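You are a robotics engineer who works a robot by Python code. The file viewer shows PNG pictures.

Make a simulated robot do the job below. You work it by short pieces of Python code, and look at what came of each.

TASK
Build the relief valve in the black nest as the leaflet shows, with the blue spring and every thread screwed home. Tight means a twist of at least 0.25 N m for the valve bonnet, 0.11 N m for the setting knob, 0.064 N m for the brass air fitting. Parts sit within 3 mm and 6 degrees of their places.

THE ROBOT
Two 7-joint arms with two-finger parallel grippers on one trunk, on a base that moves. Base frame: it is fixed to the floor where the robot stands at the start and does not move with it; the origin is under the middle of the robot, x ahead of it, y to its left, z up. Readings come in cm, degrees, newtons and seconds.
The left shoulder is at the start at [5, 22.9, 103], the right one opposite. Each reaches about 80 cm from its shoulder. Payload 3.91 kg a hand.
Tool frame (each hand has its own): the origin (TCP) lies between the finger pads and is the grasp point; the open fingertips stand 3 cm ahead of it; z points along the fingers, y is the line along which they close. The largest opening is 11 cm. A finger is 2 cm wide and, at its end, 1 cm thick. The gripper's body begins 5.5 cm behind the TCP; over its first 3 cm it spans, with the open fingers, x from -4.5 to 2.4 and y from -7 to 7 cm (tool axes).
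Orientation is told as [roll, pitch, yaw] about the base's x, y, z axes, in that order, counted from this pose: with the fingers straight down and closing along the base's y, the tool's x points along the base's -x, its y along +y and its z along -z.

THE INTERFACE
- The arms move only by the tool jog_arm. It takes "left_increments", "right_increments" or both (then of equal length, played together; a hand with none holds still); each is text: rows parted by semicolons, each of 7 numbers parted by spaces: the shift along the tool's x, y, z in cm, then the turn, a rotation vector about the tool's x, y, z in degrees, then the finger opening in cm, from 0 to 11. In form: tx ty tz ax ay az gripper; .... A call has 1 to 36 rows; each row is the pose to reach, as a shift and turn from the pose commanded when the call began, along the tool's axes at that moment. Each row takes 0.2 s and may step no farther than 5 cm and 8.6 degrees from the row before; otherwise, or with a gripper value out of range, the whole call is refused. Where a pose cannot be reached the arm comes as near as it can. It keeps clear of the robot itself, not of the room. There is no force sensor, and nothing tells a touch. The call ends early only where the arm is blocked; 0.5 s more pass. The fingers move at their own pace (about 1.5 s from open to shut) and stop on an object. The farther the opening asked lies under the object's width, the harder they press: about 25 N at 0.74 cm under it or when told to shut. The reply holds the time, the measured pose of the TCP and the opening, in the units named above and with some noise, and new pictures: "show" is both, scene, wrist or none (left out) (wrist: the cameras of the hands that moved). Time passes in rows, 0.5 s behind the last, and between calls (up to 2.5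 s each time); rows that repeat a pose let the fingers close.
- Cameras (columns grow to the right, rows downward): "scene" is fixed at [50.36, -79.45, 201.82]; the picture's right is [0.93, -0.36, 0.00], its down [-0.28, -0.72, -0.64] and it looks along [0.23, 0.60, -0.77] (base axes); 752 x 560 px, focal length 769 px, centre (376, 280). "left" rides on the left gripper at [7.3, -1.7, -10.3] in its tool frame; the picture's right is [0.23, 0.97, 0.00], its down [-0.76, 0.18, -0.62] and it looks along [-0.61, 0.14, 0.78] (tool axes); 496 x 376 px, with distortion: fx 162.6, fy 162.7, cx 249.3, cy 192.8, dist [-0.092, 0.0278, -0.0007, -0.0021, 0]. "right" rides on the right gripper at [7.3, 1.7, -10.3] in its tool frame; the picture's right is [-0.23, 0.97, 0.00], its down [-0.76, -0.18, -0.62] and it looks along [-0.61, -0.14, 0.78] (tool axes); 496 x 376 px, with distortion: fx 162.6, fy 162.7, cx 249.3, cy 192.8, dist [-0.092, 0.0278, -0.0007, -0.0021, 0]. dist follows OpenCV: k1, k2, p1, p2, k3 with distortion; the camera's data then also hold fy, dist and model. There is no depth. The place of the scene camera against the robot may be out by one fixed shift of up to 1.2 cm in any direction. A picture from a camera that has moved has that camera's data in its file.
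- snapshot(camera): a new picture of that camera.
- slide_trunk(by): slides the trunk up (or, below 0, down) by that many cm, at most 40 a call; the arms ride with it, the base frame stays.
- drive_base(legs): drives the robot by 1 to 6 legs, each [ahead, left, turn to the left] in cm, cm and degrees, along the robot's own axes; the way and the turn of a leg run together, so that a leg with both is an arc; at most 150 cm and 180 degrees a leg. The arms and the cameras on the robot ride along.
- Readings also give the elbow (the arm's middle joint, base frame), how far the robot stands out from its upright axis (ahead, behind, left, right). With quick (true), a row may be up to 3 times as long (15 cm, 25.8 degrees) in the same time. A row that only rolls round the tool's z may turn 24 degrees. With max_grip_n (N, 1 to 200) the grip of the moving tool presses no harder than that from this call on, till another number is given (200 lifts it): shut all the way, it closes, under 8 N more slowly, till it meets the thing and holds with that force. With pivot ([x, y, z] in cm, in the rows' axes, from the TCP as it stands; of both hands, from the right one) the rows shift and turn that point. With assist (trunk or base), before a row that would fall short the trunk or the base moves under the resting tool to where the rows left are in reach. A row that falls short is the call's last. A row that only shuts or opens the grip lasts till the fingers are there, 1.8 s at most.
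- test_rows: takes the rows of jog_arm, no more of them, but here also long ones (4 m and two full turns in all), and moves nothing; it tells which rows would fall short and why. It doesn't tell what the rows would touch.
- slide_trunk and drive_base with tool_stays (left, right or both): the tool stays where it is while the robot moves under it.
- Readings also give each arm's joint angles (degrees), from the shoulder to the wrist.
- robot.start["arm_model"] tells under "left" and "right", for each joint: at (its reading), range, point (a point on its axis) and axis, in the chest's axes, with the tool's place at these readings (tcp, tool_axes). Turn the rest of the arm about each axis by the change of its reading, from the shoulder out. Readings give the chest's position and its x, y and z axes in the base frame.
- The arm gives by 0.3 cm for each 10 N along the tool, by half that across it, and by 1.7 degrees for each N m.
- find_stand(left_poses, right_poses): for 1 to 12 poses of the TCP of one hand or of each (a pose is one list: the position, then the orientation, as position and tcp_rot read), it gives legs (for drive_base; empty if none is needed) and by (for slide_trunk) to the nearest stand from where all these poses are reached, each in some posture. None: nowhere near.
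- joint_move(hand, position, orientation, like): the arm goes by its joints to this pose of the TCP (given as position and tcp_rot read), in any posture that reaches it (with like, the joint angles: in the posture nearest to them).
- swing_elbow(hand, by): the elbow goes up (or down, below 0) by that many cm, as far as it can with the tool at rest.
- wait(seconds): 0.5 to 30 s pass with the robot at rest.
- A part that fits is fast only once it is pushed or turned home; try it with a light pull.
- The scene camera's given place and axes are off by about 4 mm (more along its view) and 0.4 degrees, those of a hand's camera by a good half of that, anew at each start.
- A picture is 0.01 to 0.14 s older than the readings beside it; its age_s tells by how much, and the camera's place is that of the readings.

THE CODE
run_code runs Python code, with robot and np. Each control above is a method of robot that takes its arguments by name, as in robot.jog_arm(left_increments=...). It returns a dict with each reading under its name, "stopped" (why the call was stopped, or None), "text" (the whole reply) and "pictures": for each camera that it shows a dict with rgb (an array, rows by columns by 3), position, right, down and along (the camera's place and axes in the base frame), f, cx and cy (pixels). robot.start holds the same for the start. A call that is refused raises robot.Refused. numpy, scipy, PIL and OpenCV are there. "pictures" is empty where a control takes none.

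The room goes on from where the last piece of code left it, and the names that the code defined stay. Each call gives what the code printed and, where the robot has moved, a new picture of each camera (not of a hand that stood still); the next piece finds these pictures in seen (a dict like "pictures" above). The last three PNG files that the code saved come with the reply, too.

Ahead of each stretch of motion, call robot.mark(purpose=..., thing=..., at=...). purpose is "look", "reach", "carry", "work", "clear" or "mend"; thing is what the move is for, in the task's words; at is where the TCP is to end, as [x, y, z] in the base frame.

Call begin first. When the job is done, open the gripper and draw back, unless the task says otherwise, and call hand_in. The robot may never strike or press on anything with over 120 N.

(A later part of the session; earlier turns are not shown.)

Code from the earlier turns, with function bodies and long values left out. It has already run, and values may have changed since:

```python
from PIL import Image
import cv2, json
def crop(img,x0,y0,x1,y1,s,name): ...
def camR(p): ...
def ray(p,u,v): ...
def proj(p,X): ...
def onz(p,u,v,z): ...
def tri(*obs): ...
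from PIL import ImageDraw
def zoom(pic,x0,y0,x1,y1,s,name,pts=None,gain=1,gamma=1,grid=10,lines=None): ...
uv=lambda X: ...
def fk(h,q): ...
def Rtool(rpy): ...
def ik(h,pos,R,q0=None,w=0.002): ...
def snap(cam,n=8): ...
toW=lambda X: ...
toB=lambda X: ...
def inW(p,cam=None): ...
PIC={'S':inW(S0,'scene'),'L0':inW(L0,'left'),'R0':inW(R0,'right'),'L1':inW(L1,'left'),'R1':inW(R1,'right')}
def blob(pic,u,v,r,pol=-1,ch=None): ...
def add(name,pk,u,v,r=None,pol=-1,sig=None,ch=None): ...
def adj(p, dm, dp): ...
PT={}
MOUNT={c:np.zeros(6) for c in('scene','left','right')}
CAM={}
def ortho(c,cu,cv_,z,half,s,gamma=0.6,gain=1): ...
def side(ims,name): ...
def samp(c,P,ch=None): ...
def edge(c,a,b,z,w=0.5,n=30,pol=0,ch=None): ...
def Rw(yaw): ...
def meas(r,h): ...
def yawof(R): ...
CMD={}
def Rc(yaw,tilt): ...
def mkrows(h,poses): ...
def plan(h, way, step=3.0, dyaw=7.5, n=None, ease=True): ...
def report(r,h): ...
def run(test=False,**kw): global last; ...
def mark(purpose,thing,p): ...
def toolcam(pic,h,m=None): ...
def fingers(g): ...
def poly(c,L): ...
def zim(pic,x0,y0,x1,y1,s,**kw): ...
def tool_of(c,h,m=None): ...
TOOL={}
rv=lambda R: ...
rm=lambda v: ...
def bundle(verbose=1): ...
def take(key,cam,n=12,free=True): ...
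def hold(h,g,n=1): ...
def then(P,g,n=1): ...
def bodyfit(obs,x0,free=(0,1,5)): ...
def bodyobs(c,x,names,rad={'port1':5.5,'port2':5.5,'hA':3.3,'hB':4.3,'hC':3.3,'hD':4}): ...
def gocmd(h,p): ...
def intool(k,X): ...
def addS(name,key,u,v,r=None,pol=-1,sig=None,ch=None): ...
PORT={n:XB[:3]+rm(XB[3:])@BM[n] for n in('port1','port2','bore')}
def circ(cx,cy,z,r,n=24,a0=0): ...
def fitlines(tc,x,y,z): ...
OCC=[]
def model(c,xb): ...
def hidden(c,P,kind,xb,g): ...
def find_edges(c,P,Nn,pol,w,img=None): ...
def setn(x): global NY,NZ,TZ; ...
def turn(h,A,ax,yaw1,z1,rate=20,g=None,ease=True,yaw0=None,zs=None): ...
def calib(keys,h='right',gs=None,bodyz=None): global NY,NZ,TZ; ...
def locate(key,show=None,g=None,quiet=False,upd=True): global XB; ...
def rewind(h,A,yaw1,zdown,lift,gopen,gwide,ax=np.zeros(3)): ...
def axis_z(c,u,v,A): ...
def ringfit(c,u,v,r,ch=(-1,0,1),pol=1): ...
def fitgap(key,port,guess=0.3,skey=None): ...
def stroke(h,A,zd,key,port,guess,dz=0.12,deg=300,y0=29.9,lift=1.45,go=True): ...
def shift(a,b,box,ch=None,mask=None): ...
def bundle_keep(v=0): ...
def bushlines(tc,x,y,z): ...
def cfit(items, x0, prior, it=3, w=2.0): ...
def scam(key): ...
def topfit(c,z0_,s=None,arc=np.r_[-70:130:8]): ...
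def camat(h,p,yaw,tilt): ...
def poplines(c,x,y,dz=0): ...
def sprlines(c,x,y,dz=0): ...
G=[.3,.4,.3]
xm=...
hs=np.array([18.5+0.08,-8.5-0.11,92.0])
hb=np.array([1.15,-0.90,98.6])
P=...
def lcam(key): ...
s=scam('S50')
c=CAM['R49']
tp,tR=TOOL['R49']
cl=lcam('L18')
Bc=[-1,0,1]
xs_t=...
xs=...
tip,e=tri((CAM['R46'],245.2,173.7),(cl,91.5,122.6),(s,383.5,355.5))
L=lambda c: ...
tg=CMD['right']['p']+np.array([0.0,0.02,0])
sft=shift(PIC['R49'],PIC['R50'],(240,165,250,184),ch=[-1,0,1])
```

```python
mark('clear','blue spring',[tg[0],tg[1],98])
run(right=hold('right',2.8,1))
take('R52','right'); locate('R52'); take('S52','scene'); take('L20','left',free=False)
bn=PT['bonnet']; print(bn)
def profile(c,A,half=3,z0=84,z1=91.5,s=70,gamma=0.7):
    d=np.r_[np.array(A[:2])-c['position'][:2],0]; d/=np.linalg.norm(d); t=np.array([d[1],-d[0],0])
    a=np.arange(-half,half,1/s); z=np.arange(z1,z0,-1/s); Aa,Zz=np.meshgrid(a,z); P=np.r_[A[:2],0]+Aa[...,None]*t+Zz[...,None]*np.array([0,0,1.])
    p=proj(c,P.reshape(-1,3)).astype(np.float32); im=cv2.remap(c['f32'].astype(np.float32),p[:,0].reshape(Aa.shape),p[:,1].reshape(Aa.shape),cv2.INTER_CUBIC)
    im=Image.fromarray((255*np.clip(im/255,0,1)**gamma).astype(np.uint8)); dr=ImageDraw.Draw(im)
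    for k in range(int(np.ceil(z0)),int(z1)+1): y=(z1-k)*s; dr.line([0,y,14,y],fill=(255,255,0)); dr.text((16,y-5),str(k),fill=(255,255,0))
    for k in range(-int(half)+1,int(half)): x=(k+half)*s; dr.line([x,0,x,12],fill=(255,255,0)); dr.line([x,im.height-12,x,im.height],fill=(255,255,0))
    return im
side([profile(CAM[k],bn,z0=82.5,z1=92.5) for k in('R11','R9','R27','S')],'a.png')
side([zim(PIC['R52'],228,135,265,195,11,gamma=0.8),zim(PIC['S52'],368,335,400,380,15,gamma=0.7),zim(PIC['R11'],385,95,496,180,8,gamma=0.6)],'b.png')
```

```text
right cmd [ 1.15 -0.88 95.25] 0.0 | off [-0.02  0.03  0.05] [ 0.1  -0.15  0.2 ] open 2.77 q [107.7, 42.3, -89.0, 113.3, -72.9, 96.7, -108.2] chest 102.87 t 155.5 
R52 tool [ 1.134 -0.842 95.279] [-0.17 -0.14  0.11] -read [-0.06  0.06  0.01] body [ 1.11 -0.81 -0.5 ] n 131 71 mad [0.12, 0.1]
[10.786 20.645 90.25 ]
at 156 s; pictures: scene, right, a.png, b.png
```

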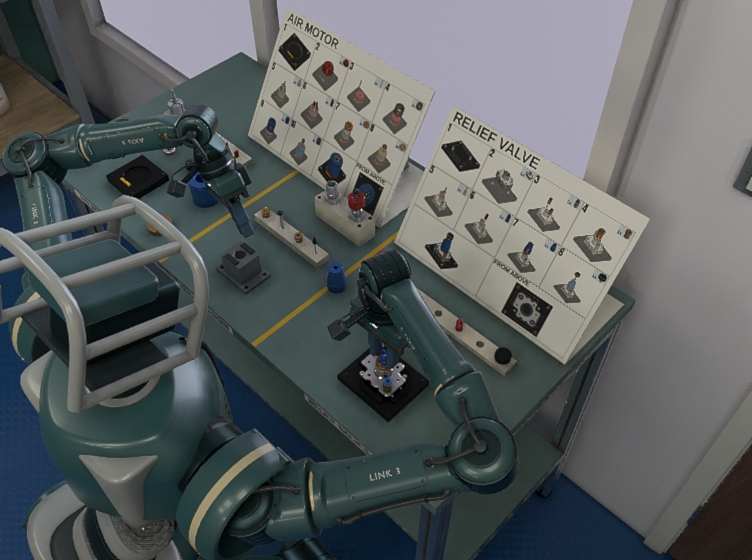

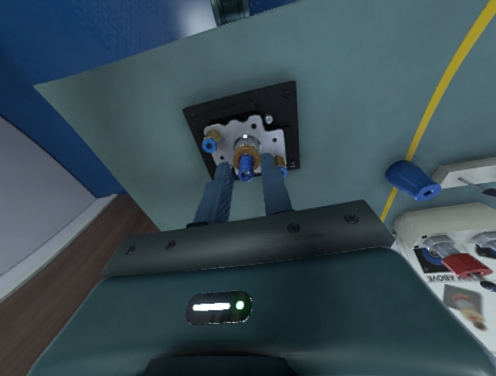

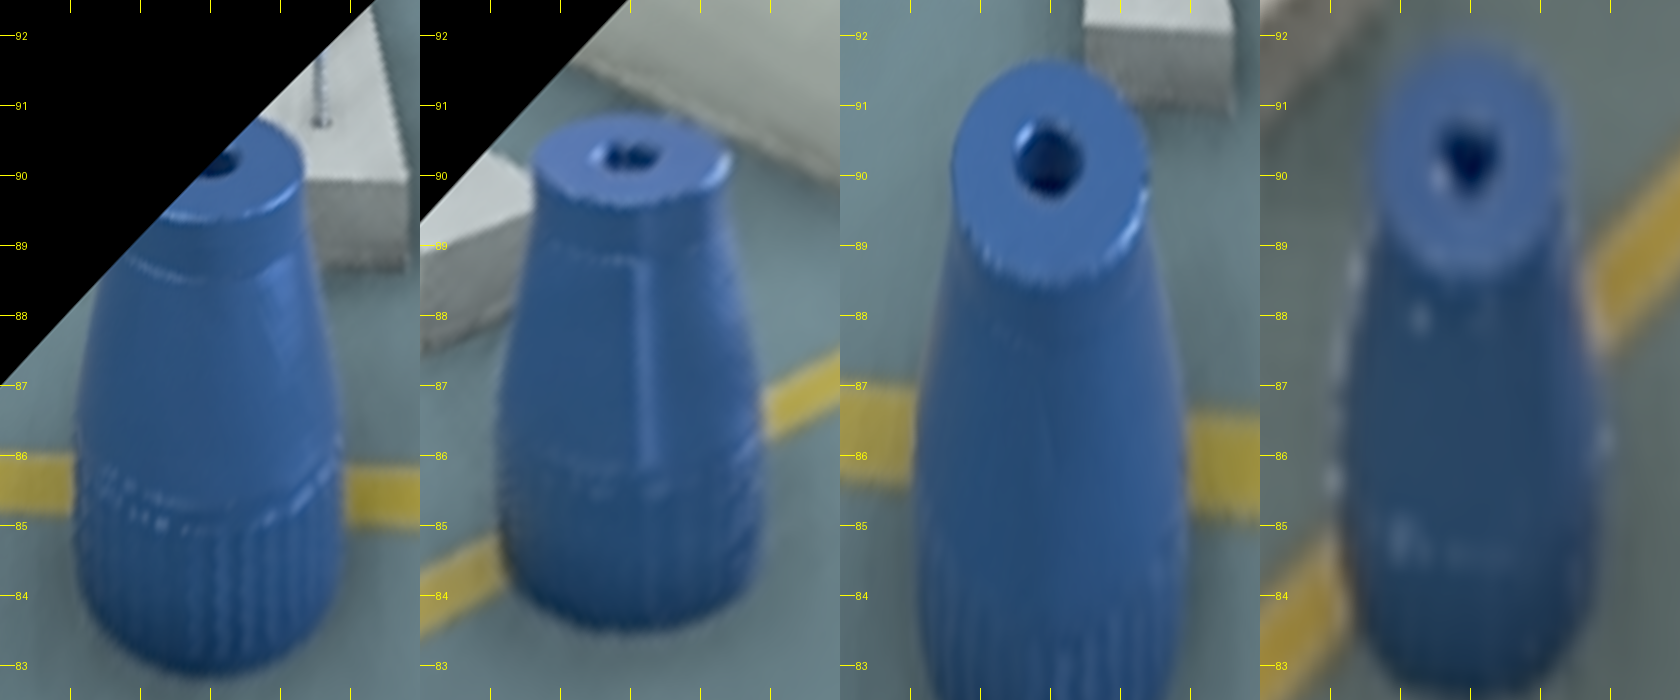

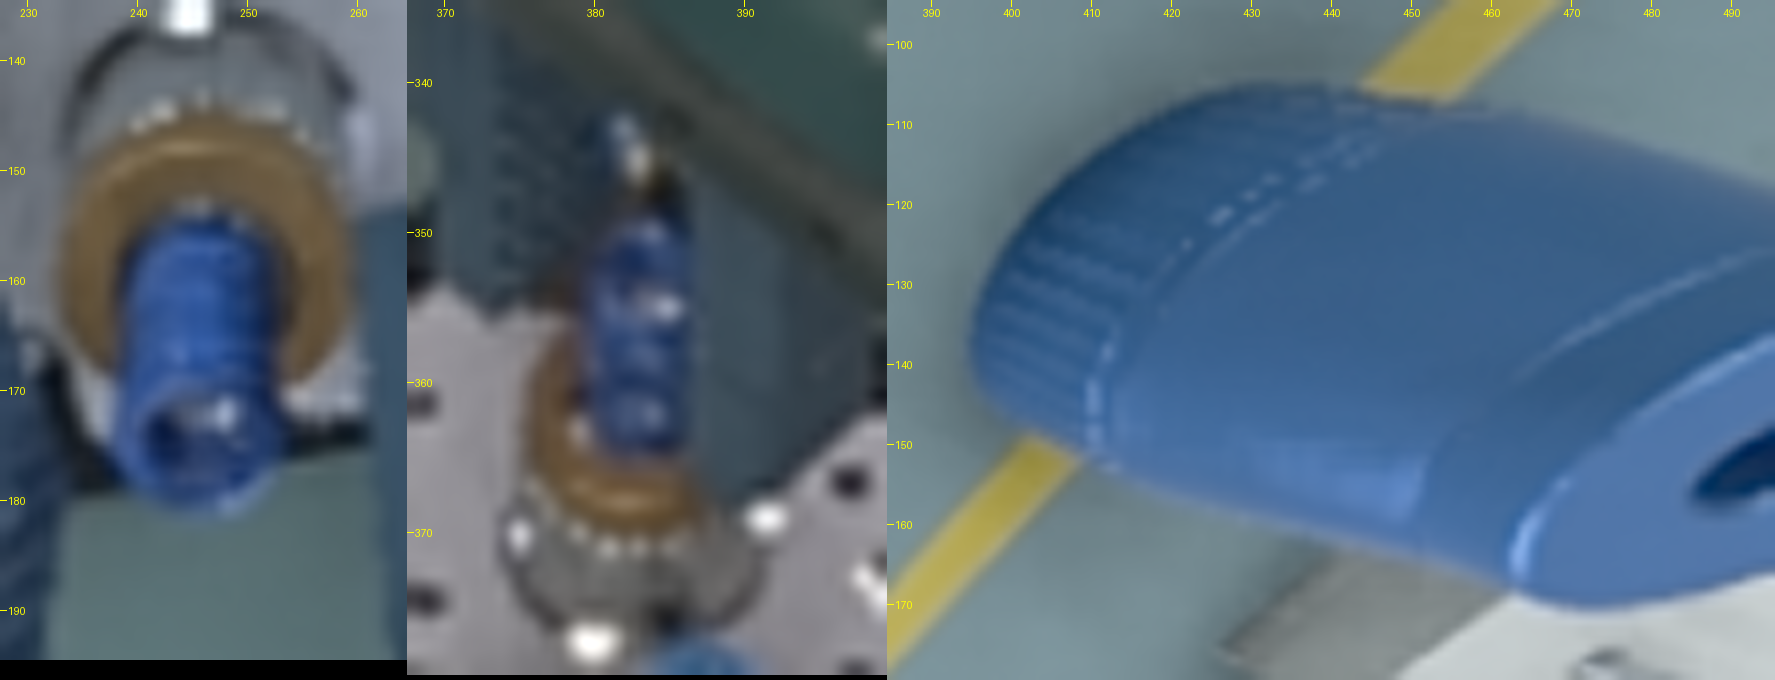

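```python
c=CAM['R52']; print('spring top',axis_z(c,245.2,175.2,xm))
p=CMD['right']['p'].copy()
hn=np.array([bn[0]+0.06,bn[1]-0.1,94.3])
P=plan('right',[dict(p=[p[0],p[1],98.0]),dict(p=[p[0]+1.2,p[1]+3,98.6]),dict(p=[hn[0]-0.8,hn[1]-2,96],g=4.8,yaw=10),dict(p=hn)],step=2.8)
r=run(test=True,right=P)
if 'every row' in r['text']:
    mark('reach','valve bonnet',[hn[0],hn[1],90.85])
    run(right=P,max_grip_n=200)
    take('R53','right'); take('S53','scene'); take('L21','left',free=False); c=CAM['R53']; tc=toolcam(c,'right',MOUNT['right'])
    side([zim(c,215,115,280,190,11,gamma=0.7,lines=[proj(tc,circ(0,0,94.32-z,r_)) for z,r_ in((90.25,1.37),(90.25,0.43),(84.65,1.9))]),zim(PIC['S53'],360,335,405,395,14,gamma=0.7),zim(PIC['L21'],75,95,125,140,12,gamma=0.7)],'a.png')
```

```text
spring top (np.float64(93.74667415571767), np.float64(0.061313868453293))
every row is in reach
right cmd [10.85 20.55 94.3 ] 10.0 | off [-0.03  0.16 -0.01] [ 0.  -0.  -0.1] open 4.72 q [103.2, -2.5, -90.2, 63.5, -78.0, 95.5, -123.6] chest 103.16 t 158.4
at 158 s; pictures: scene, right, a.png
```

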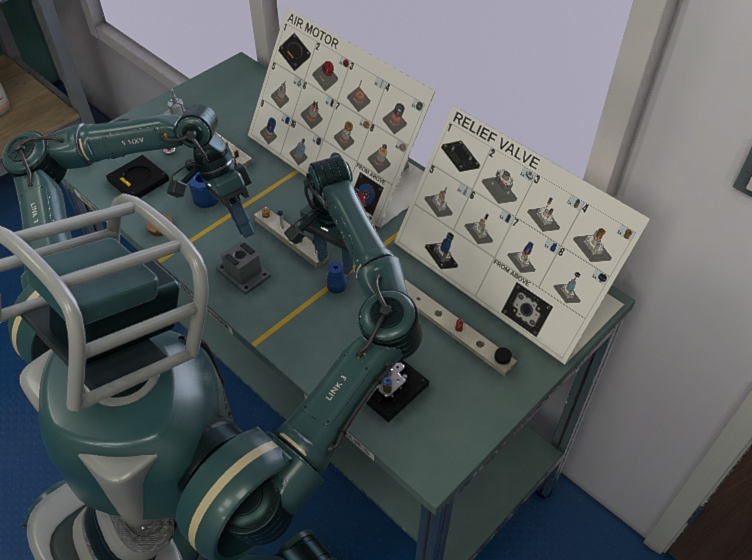

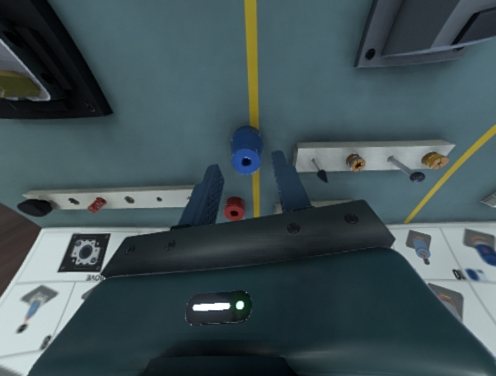

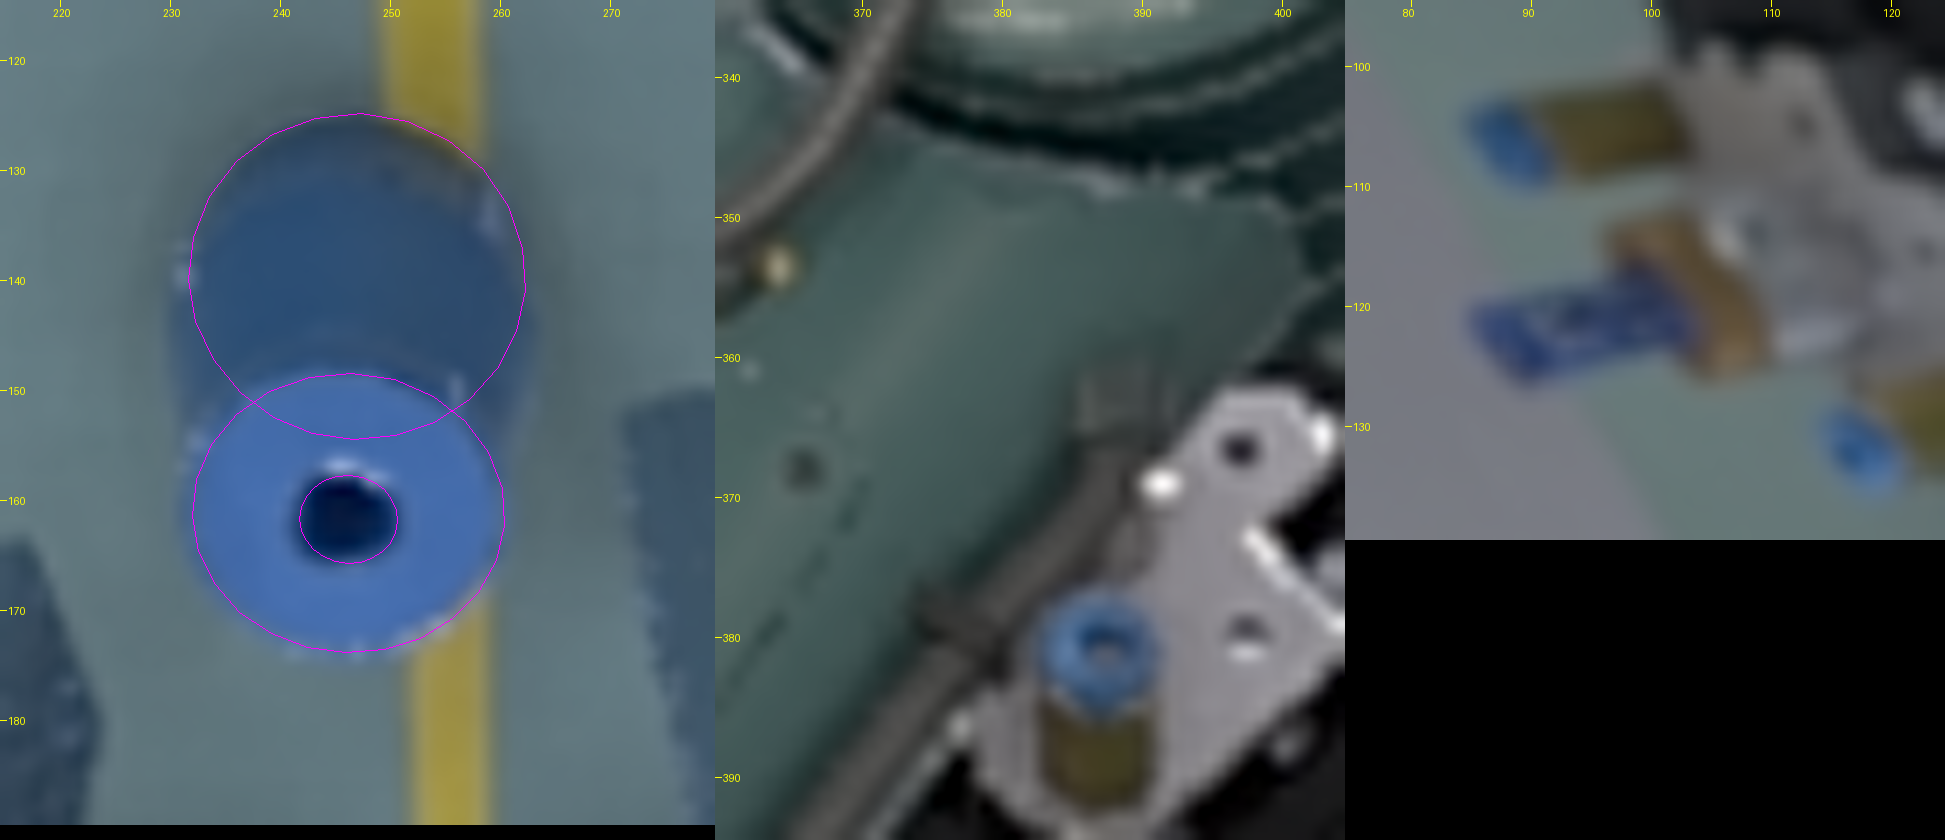

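```python
tg=hn+Rw(10)@np.array([0.0,-0.03,0]); tg[2]=90.83
mark('reach','valve bonnet',tg)
run(right=then(plan('right',[dict(p=[tg[0],tg[1],92.5]),dict(p=tg,g=4.3)],n=4),0,1))
take('R54','right',free=False)
mark('carry','valve bonnet',[1.15,-0.9,95.5])
run(right=plan('right',[dict(p=[tg[0],tg[1],92.4])],n=3))
take('R55','right'); take('L22','left',free=False); take('S55','scene')
side([zim(PIC[k],215,130,280,205,10,gamma=0.7,lines=[proj(tc,circ(0,0,z,r_)) for z,r_ in((0.6,1.4),(0.6,0.43),(6.2,1.9))]) for k in('R54','R55')]+[zim(PIC['L22'],160,140,240,205,9,gamma=0.7)],'a.png')
```

```text
right cmd [10.85 20.52 90.83] 10.0 | off [-0.08  0.28 -0.04] [ 0.  -0.  -0.1] open 3.43 q [100.1, -1.8, -92.1, 65.6, -80.0, 92.4, -122.7] chest 103.16 t 160.2 
right cmd [10.85 20.52 92.4 ] 10.0 | off [-0.01  0.14 -0.03] [-0.01  0.1  -0.1 ] open 3.43 q [101.5, -2.1, -91.1, 64.6, -79.2, 93.9, -123.1] chest 103.16 t 161.4
at 161 s; pictures: scene, right
```

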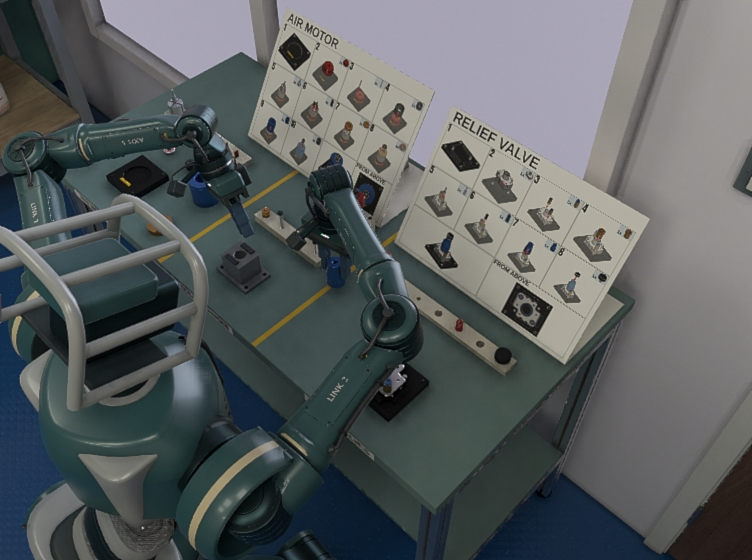

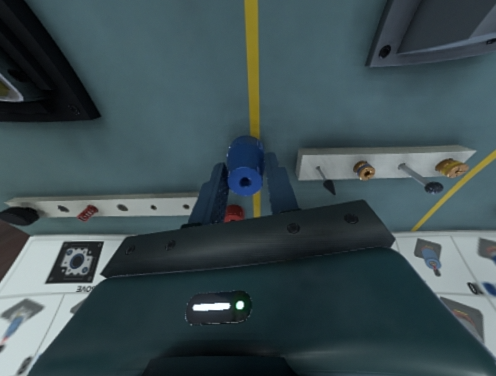

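```python
side([zim(PIC[k],215,130,280,205,10,gamma=0.7,lines=[proj(tc,circ(0,0,z,r_)) for z,r_ in((0.6,1.4),(0.6,0.43),(6.2,1.9))]) for k in('R54','R55')]+[zim(PIC['L22'],160,140,240,205,9,gamma=0.7)],'bon.png')
print(shift(PIC['R54'],PIC['R55'],(235,168,256,197)))
```

```text
[-0.048 -0.05 ]
at 161 s; pictures: none, as the robot has not moved
```

View /workdir/runs/start0/bon.png

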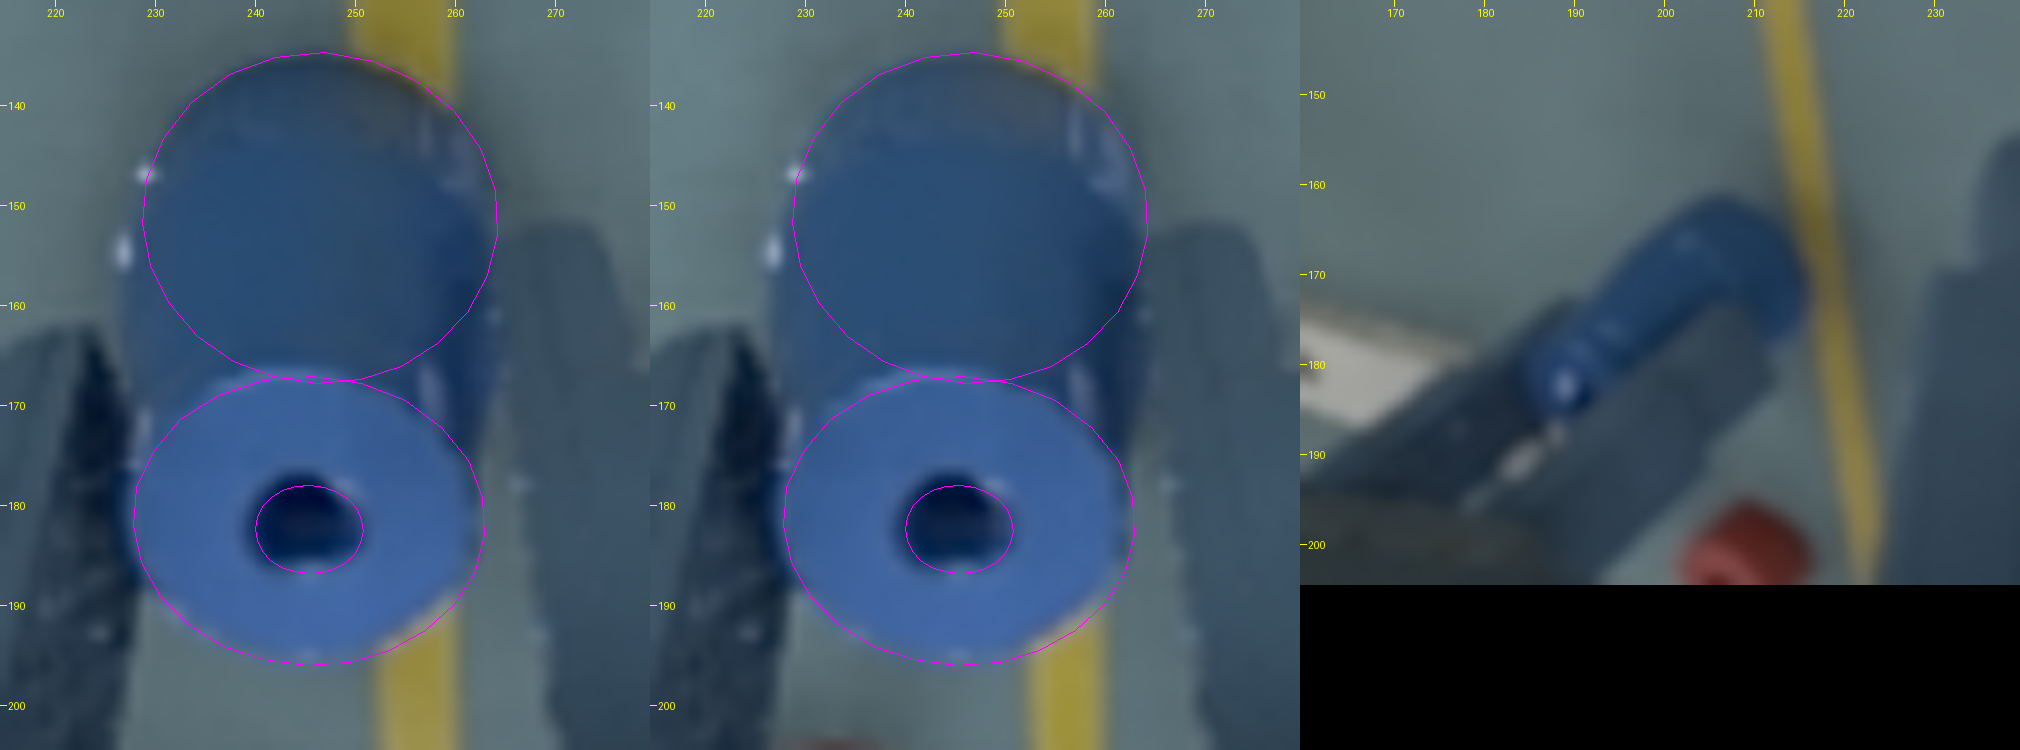

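```python
hb=np.array([1.11,-0.81,97.75])-np.array([-0.02,0.06,0])-Rw(10)@[0.04,-0.04,0]; print(hb)
P=plan('right',[dict(p=[tg[0]-0.3,tg[1]-0.8,95.5]),dict(p=[8.5,15,100.6]),dict(p=[hb[0]+1.5,hb[1]+3.2,101.4]),dict(p=[hb[0],hb[1],101.1])],step=2.4)
CMD_save={k:(v.copy() if hasattr(v,'copy') else v) for k,v in CMD['right'].items()}
CMD['right']['p']=P[-1][0].copy(); P2=plan('right',[dict(p=hb)],n=5); CMD['right'].update(CMD_save)
mark('carry','valve bonnet',[hb[0],hb[1],95.5])
run(right=P+[P[-1]]+P2)
OCC[2:]=[(1.11,-0.81,2.0,97.0)]
take('R56','right'); take('L23','left',free=False); take('S56','scene'); locate('R56'); print(intool('R56',PORT['bore']))
side([zim(PIC['R56'],215,120,280,205,8,gamma=0.7),zim(PIC['S56'],362,330,404,385,13,gamma=0.7),zim(PIC['L23'],65,95,125,145,12,gamma=0.7)],'a.png')
```

```text
[ 1.162 -0.824 97.75 ]
right cmd [ 1.16 -0.82 97.75] 10.0 | off [-0.11  0.02  0.15] [-0.01  0.1  -0.1 ] open 3.43 q [107.9, 41.4, -85.3, 111.5, -71.3, 100.5, -117.8] chest 102.99 t 165.6 
R56 tool [ 1.094 -0.791 97.827] [-0.37  0.06  9.98] -read [-0.05  0.03 -0.06] body [ 1.1  -0.82 -0.56] n 130 69 mad [0.13, 0.09]
[-0.006  0.024  7.653]
at 166 s; pictures: scene, right, a.png
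```

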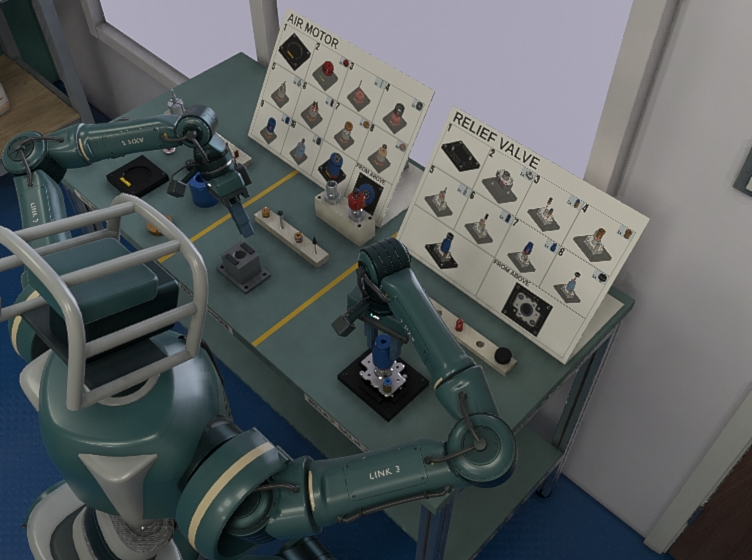

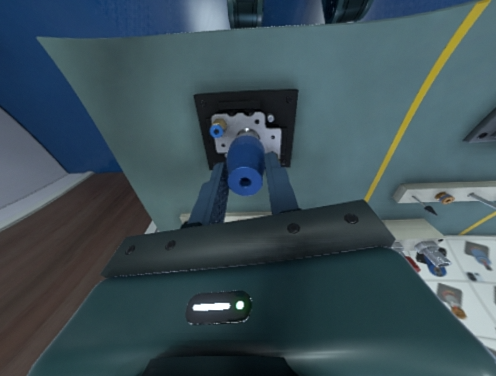

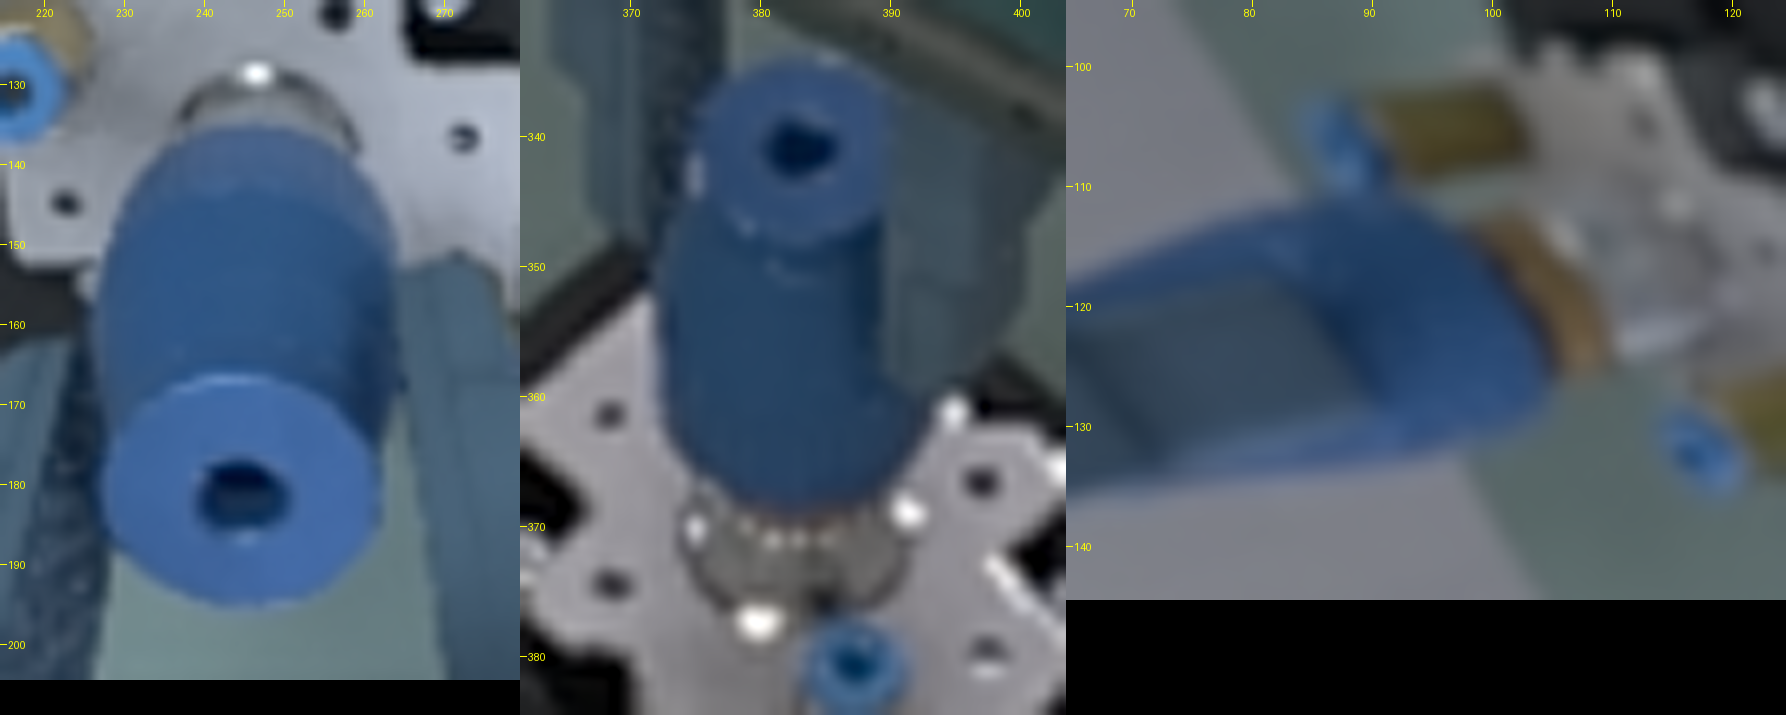

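```python
s=scam('S56'); c=CAM['R56']; tp,tR=TOOL['R56']
xt=cfit([(c,lambda x:(x[:3],x[3]),np.r_[-60:80:8,120:260:8],-1,[-.3,.3,1]),(c,lambda x:(x[:3],x[4]),np.r_[0:360:20],1,G),(s,lambda x:(x[:3],x[4]),np.r_[0:360:20],1,G)],[*(tp+tR@[0.04,-0.04,0.6]),1.4,0.44],[.3,.3,.2,.05,.1],w=1.5)
xb_=cfit([(c,lambda x:(x[:3],x[3]),np.r_[110:260:5],-1,Bc),(s,lambda x:(x[:3],x[3]),np.r_[140:300:8],-1,Bc)],[*(tp+tR@[0.04,-0.04,6.2]),1.88],[.3,.3,.1,.1],w=1.5)
print('top',xt[:3]-PORT['bore'],intool('R56',xt[:3]),'bottom',xb_[:3]-PORT['bore'],intool('R56',xb_[:3]),'mouth-bore',xm[:3]-PORT['bore'])
```

```text
scene tie 0.03143527827711523 -0.02731299422094935 74 0.11
cfit [ 0.956 -0.849 97.308  1.382  0.432] [(30, 0.26), (18, 0.3), (18, 0.07)]
cfit [ 0.939 -0.848 91.814  1.804] [(30, 0.1), (20, 0.21)]
top [-0.141 -0.033  7.134] [ 0.145 -0.03   0.519] bottom [-0.157 -0.033  1.641] [0.156 0.009 6.013] mouth-bore [-0.042  0.012  0.986]
at 166 s; pictures: none, as the robot has not moved
```

```python
tg=CMD['right']['p']+np.array([0.10,0.035,0])
mark('carry','valve bonnet',[tg[0],tg[1],95.5])
def bstat(key):
    take(key,'right',free=False); locate(key); print('   load',round(TOOL[key][0][2]-CMD['right']['p'][2],2),'slip px',shift(PIC['R56'],PIC[key],(235,172,256,192)),'bore in tool',intool(key,PORT['bore'])); return TOOL[key][0][2]-CMD['right']['p'][2]
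run(right=plan('right',[dict(p=[tg[0],tg[1],97.55]),dict(p=[tg[0],tg[1],96.7])],n=5))
for i,z in enumerate((96.0,95.5,95.0)):
    if bstat('R57%d'%i)>0.2: break
    run(right=plan('right',[dict(p=[tg[0],tg[1],z])],n=3))
else: bstat('R573')
take('R58','right',free=False); take('L24','left',free=False); take('S58','scene')
side([zim(PIC['R58'],215,120,280,205,8,gamma=0.7),zim(PIC['S58'],362,330,404,385,13,gamma=0.7),zim(PIC['L24'],65,95,125,145,12,gamma=0.7)],'a.png')
```

```text
right cmd [ 1.26 -0.79 96.7 ] 10.0 | off [-0.07  0.2   0.09] [-0.01  0.1  -0.1 ] open 3.43 q [106.8, 41.5, -85.8, 112.1, -72.6, 99.6, -117.7] chest 102.99 t 166.9 
R570 tool [ 1.219 -0.727 96.747] [-0.39  0.11  9.95] -read [-0.02 -0.05 -0.01] body [ 1.1  -0.81 -0.67] n 128 70 mad [0.15, 0.1]
   load 0.05 slip px [0. 0.] bore in tool [ 0.121 -0.019  6.574]
right cmd [ 1.26 -0.79 96.  ] 10.0 | off [-0.1   0.08 -0.03] [ 0.  -0.  -0.1] open 3.43 q [105.9, 41.7, -86.2, 112.7, -73.5, 98.8, -117.5] chest 102.99 t 167.7 
R571 tool [ 1.21  -0.72  95.936] [-0.36  0.02  9.98] -read [-0.02 -0.    0.02] body [ 1.1  -0.82 -0.74] n 127 69 mad [0.11, 0.1]
   load -0.06 slip px [0.064 0.163] bore in tool [ 0.127 -0.04   5.763]
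right cmd [ 1.26 -0.79 95.5 ] 10.0 | off [-0.03 -0.03  0.08] [ 0.1   0.02 -0.1 ] open 3.42 q [105.4, 41.9, -86.5, 112.9, -74.0, 98.4, -117.6] chest 102.99 t 168.7 
R572 tool [ 1.259 -0.794 95.499] [-0.2   0.05  9.97] -read [ 0.01  0.04 -0.04] body [ 1.1  -0.83 -0.68] n 121 70 mad [0.09, 0.11]
   load -0.0 slip px [0.398 0.863] bore in tool [0.156 0.015 5.325]
right cmd [ 1.26 -0.79 95.  ] 10.0 | off [-0.05  0.12  0.43] [-0.11  0.08 -0.1 ] open 3.42 q [105.2, 41.9, -86.5, 112.9, -74.1, 98.4, -117.5] chest 103.12 t 169.5 
R573 tool [ 1.198 -0.749 95.44 ] [-0.43  0.1   9.95] -read [-0.08  0.03  0.04] body [ 1.11 -0.82 -0.46] n 120 70 mad [0.14, 0.1]
   load 0.44 slip px [-0.008 -0.327] bore in tool [ 0.093 -0.016  5.267]
at 170 s; pictures: scene, right, a.png
```

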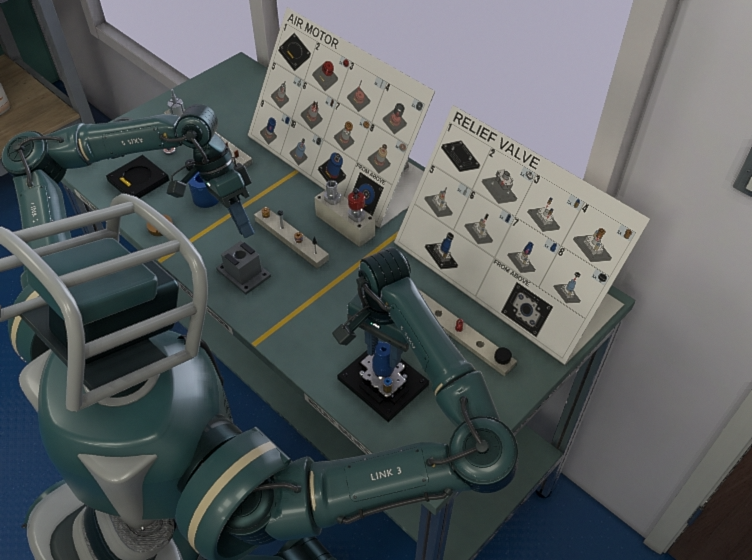

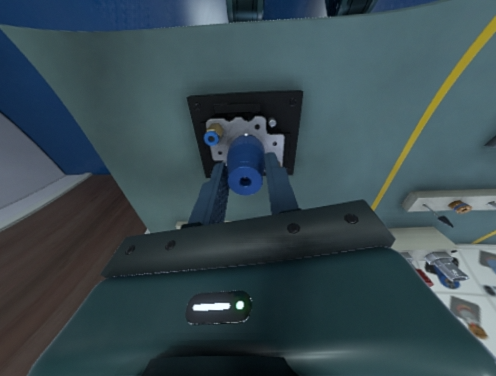

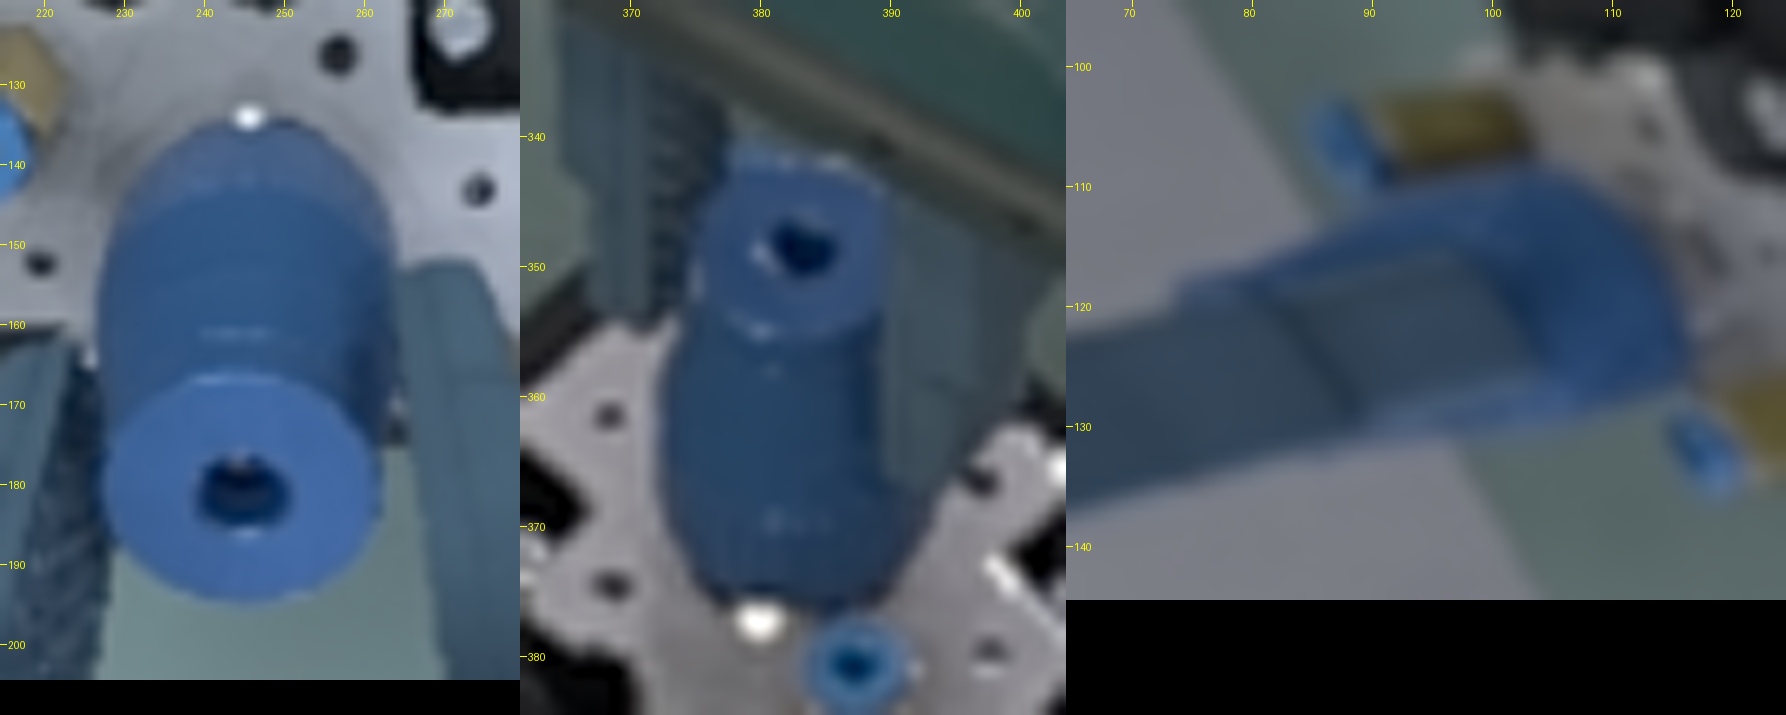

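```python
AB=np.array([1.14,-0.87]); axb=np.array([0.11,-0.02,0])
def bontop(key,skey=None,z=94.7):
    c=CAM[key]; A=PORT['bore']; items=[(c,lambda x:([A[0],A[1],x[0]],x[1]),np.r_[0:360:15],1,G),(c,lambda x:([A[0],A[1],x[0]],1.385),(np.degrees(np.arctan2(*(A[:2]-c['position'][:2])[::-1]))+np.r_[-55:56:6]),-1,[-1,0,1])]
    x=cfit(items,[z,0.44],[.5,.1],w=1.5)
    if skey:
        s=scam(skey); cfit([(s,lambda x:([A[0],A[1],x[0]],x[1]),np.r_[0:360:15],1,G)],[x[0],0.44],[.5,.1],w=1.2)
    return x[0]
bontop('R573','S58',94.9)
mark('work','valve bonnet',[AB[0],AB[1],95.1])
P=turn('right',AB,axb,-272,95.1,zs=95.25)
run(right=P)
bstat('R59'); bontop('R59',z=94.8)
side([zim(PIC['R59'],205,110,290,205,8,gamma=0.7)],'a.png')
```

```text
cfit [94.797  0.44 ] [(24, 0.25), (19, 0.1)]
scene tie -0.022048576596944258 0.03793736806380821 64 0.09
cfit [94.89   0.393] [(24, 0.12)]
Traceback (most recent call last):
  File "code97", line 12, in <module>
    run(right=P)
    ~~~^^^^^^^^^
  File "code18", line 46, in run
    r=robot.jog_arm(**a,**{k:v for k,v in kw.items() if k not in('left','right')}); last=r
Refused: row 1 steps farther than a row can; nothing moved
at 170 s; pictures: scene
```

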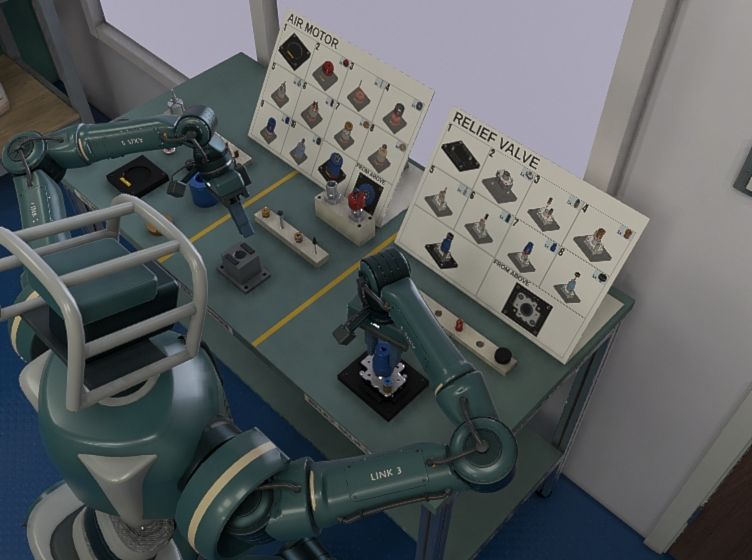

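```python
tl_=CMD['right']['tilt']
P=[(np.r_[AB,95.25]-Rw(5)@axb,5,0,tl_)]+turn('right',AB,axb,-272,95.1,zs=95.25,yaw0=5)
run(right=P)
bstat('R59'); bontop('R59',z=94.8)
side([zim(PIC['R59'],205,110,290,205,8,gamma=0.7)],'a.png')
```

```text
right cmd [ 1.12 -0.76 95.1 ] -272.0 | off [-0.15  0.14  0.31] [ 0.4  -0.05 -0.1 ] open 3.41 q [129.7, 38.5, -115.5, 113.4, -61.5, 80.0, 157.2] chest 102.98 t 173.1 
R59 tool [ 1.111 -0.752 95.375] [-0.08 -0.11 88.  ] -read [ 0.08 -0.07  0.06] body [ 1.13 -0.85 -0.24] n 110 63 mad [0.19, 0.11]
   load 0.28 slip px [ 0.35  -0.172] bore in tool [ 0.11  -0.018  5.202]
cfit [94.721  0.452] [(24, 0.15), (15, 0.11)]
at 173 s; pictures: scene, right, a.png
```

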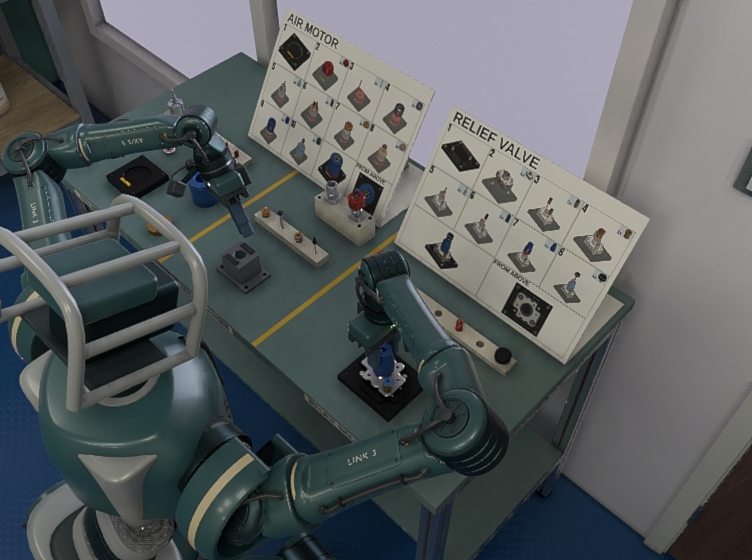

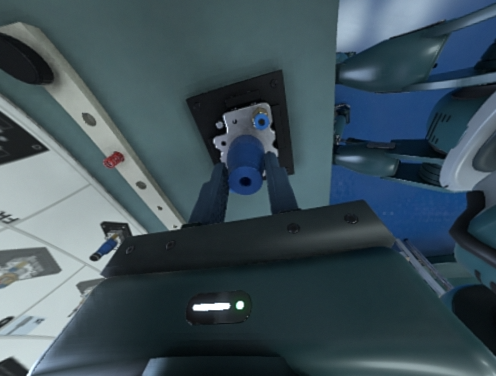

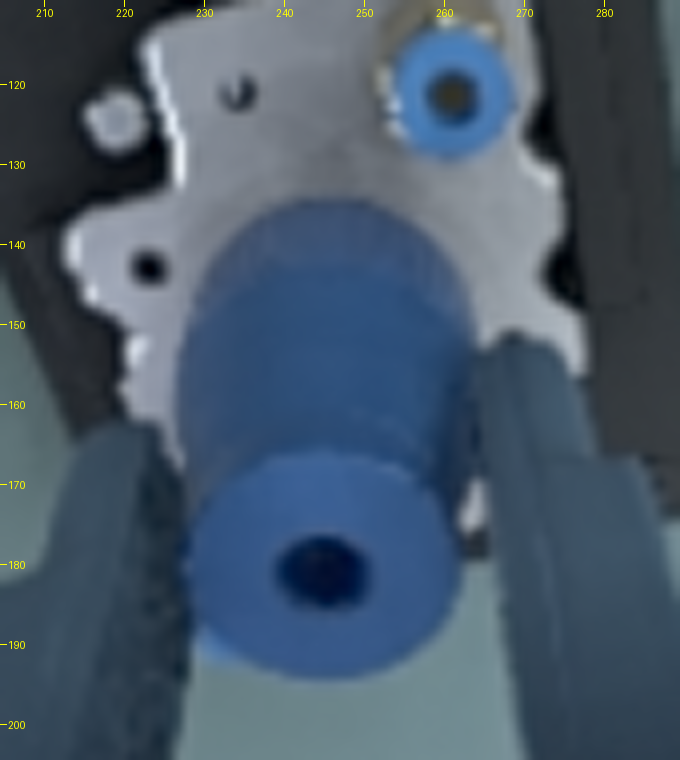

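```python
import inspect
bstat('Rb0'); take('Lb0','left')
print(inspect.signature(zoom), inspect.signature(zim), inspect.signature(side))
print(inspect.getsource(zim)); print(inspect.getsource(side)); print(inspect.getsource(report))
a=zim(CAM['Rb0'],150,90,350,280,4,gamma=0.6); b=zim(CAM['Lb0'],50,80,140,160,9,gamma=0.6); side([a,b],'a.png')
print(bontop('Rb0'))
```

```text
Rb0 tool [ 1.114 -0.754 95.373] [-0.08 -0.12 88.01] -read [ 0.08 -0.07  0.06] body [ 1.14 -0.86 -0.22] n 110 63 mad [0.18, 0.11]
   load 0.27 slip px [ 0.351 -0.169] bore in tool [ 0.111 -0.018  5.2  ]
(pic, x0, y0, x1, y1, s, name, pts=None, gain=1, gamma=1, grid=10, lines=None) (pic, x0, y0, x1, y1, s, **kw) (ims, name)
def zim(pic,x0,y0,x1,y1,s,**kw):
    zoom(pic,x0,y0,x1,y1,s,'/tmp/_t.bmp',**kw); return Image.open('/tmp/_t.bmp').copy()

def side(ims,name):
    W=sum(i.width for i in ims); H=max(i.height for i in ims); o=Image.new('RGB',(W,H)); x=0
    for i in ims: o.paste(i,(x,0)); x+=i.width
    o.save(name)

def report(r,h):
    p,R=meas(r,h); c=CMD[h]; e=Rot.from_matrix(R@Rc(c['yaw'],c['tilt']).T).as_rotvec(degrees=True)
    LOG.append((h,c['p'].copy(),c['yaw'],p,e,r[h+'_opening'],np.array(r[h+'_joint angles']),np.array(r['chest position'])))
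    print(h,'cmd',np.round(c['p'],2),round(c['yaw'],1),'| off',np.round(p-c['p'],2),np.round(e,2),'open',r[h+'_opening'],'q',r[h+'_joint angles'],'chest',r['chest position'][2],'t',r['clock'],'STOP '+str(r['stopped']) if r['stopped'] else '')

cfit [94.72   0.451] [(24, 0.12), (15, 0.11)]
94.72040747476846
at 173 s; pictures: a.png
```

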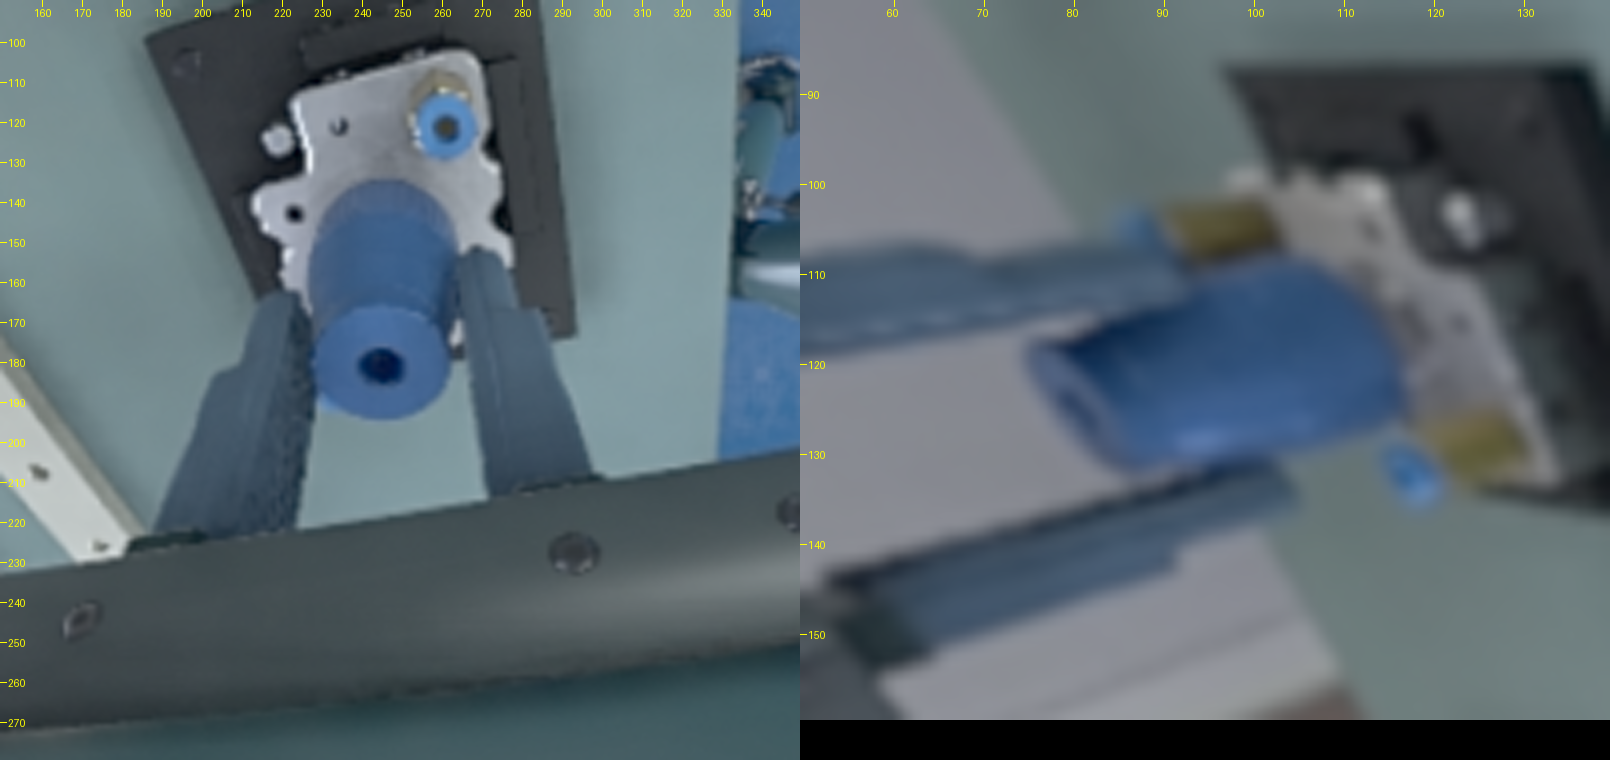

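```python
mark('work','valve bonnet',[AB[0],AB[1],95.36])
c=CMD['right']; tl=c['tilt'].copy()
P=[(np.array([c['p'][0],c['p'][1],95.28]),-272,4.3,tl),(np.array([c['p'][0],c['p'][1],95.36]),-272,4.3,tl)]
n=14
for i,y in enumerate(np.linspace(-272,50,n+1)[1:]):
    s=min(1,(i+1)/8); P.append((np.r_[c['p'][:2]*(1-s)+np.array(AB)*s,95.36],y,4.3,tl))
r=run(right=P)
bstat('Rb1'); bontop('Rb1')
side([zim(CAM['Rb1'],150,90,350,280,4,gamma=0.6)],'a.png')
```

```text
right cmd [ 1.14 -0.87 95.36] 50.0 | off [-0.08  0.32  0.03] [ 0.38 -0.01  0.3 ] open 4.29 q [101.1, 42.0, -81.8, 113.5, -75.9, 100.8, -157.0] chest 103.38 t 176.7 
Rb1 tool [ 1.114 -0.814 95.432] [ 0.01 -0.06 50.32] -read [ 0.02 -0.13  0.05] body [ 1.09 -0.83 -0.3 ] n 119 63 mad [0.17, 0.1]
   load 0.07 slip px [1.009 0.016] bore in tool [0.028 0.006 5.259]
cfit [94.755  0.423] [(24, 0.3), (16, 0.1)]
at 177 s; pictures: scene, right, a.png
```

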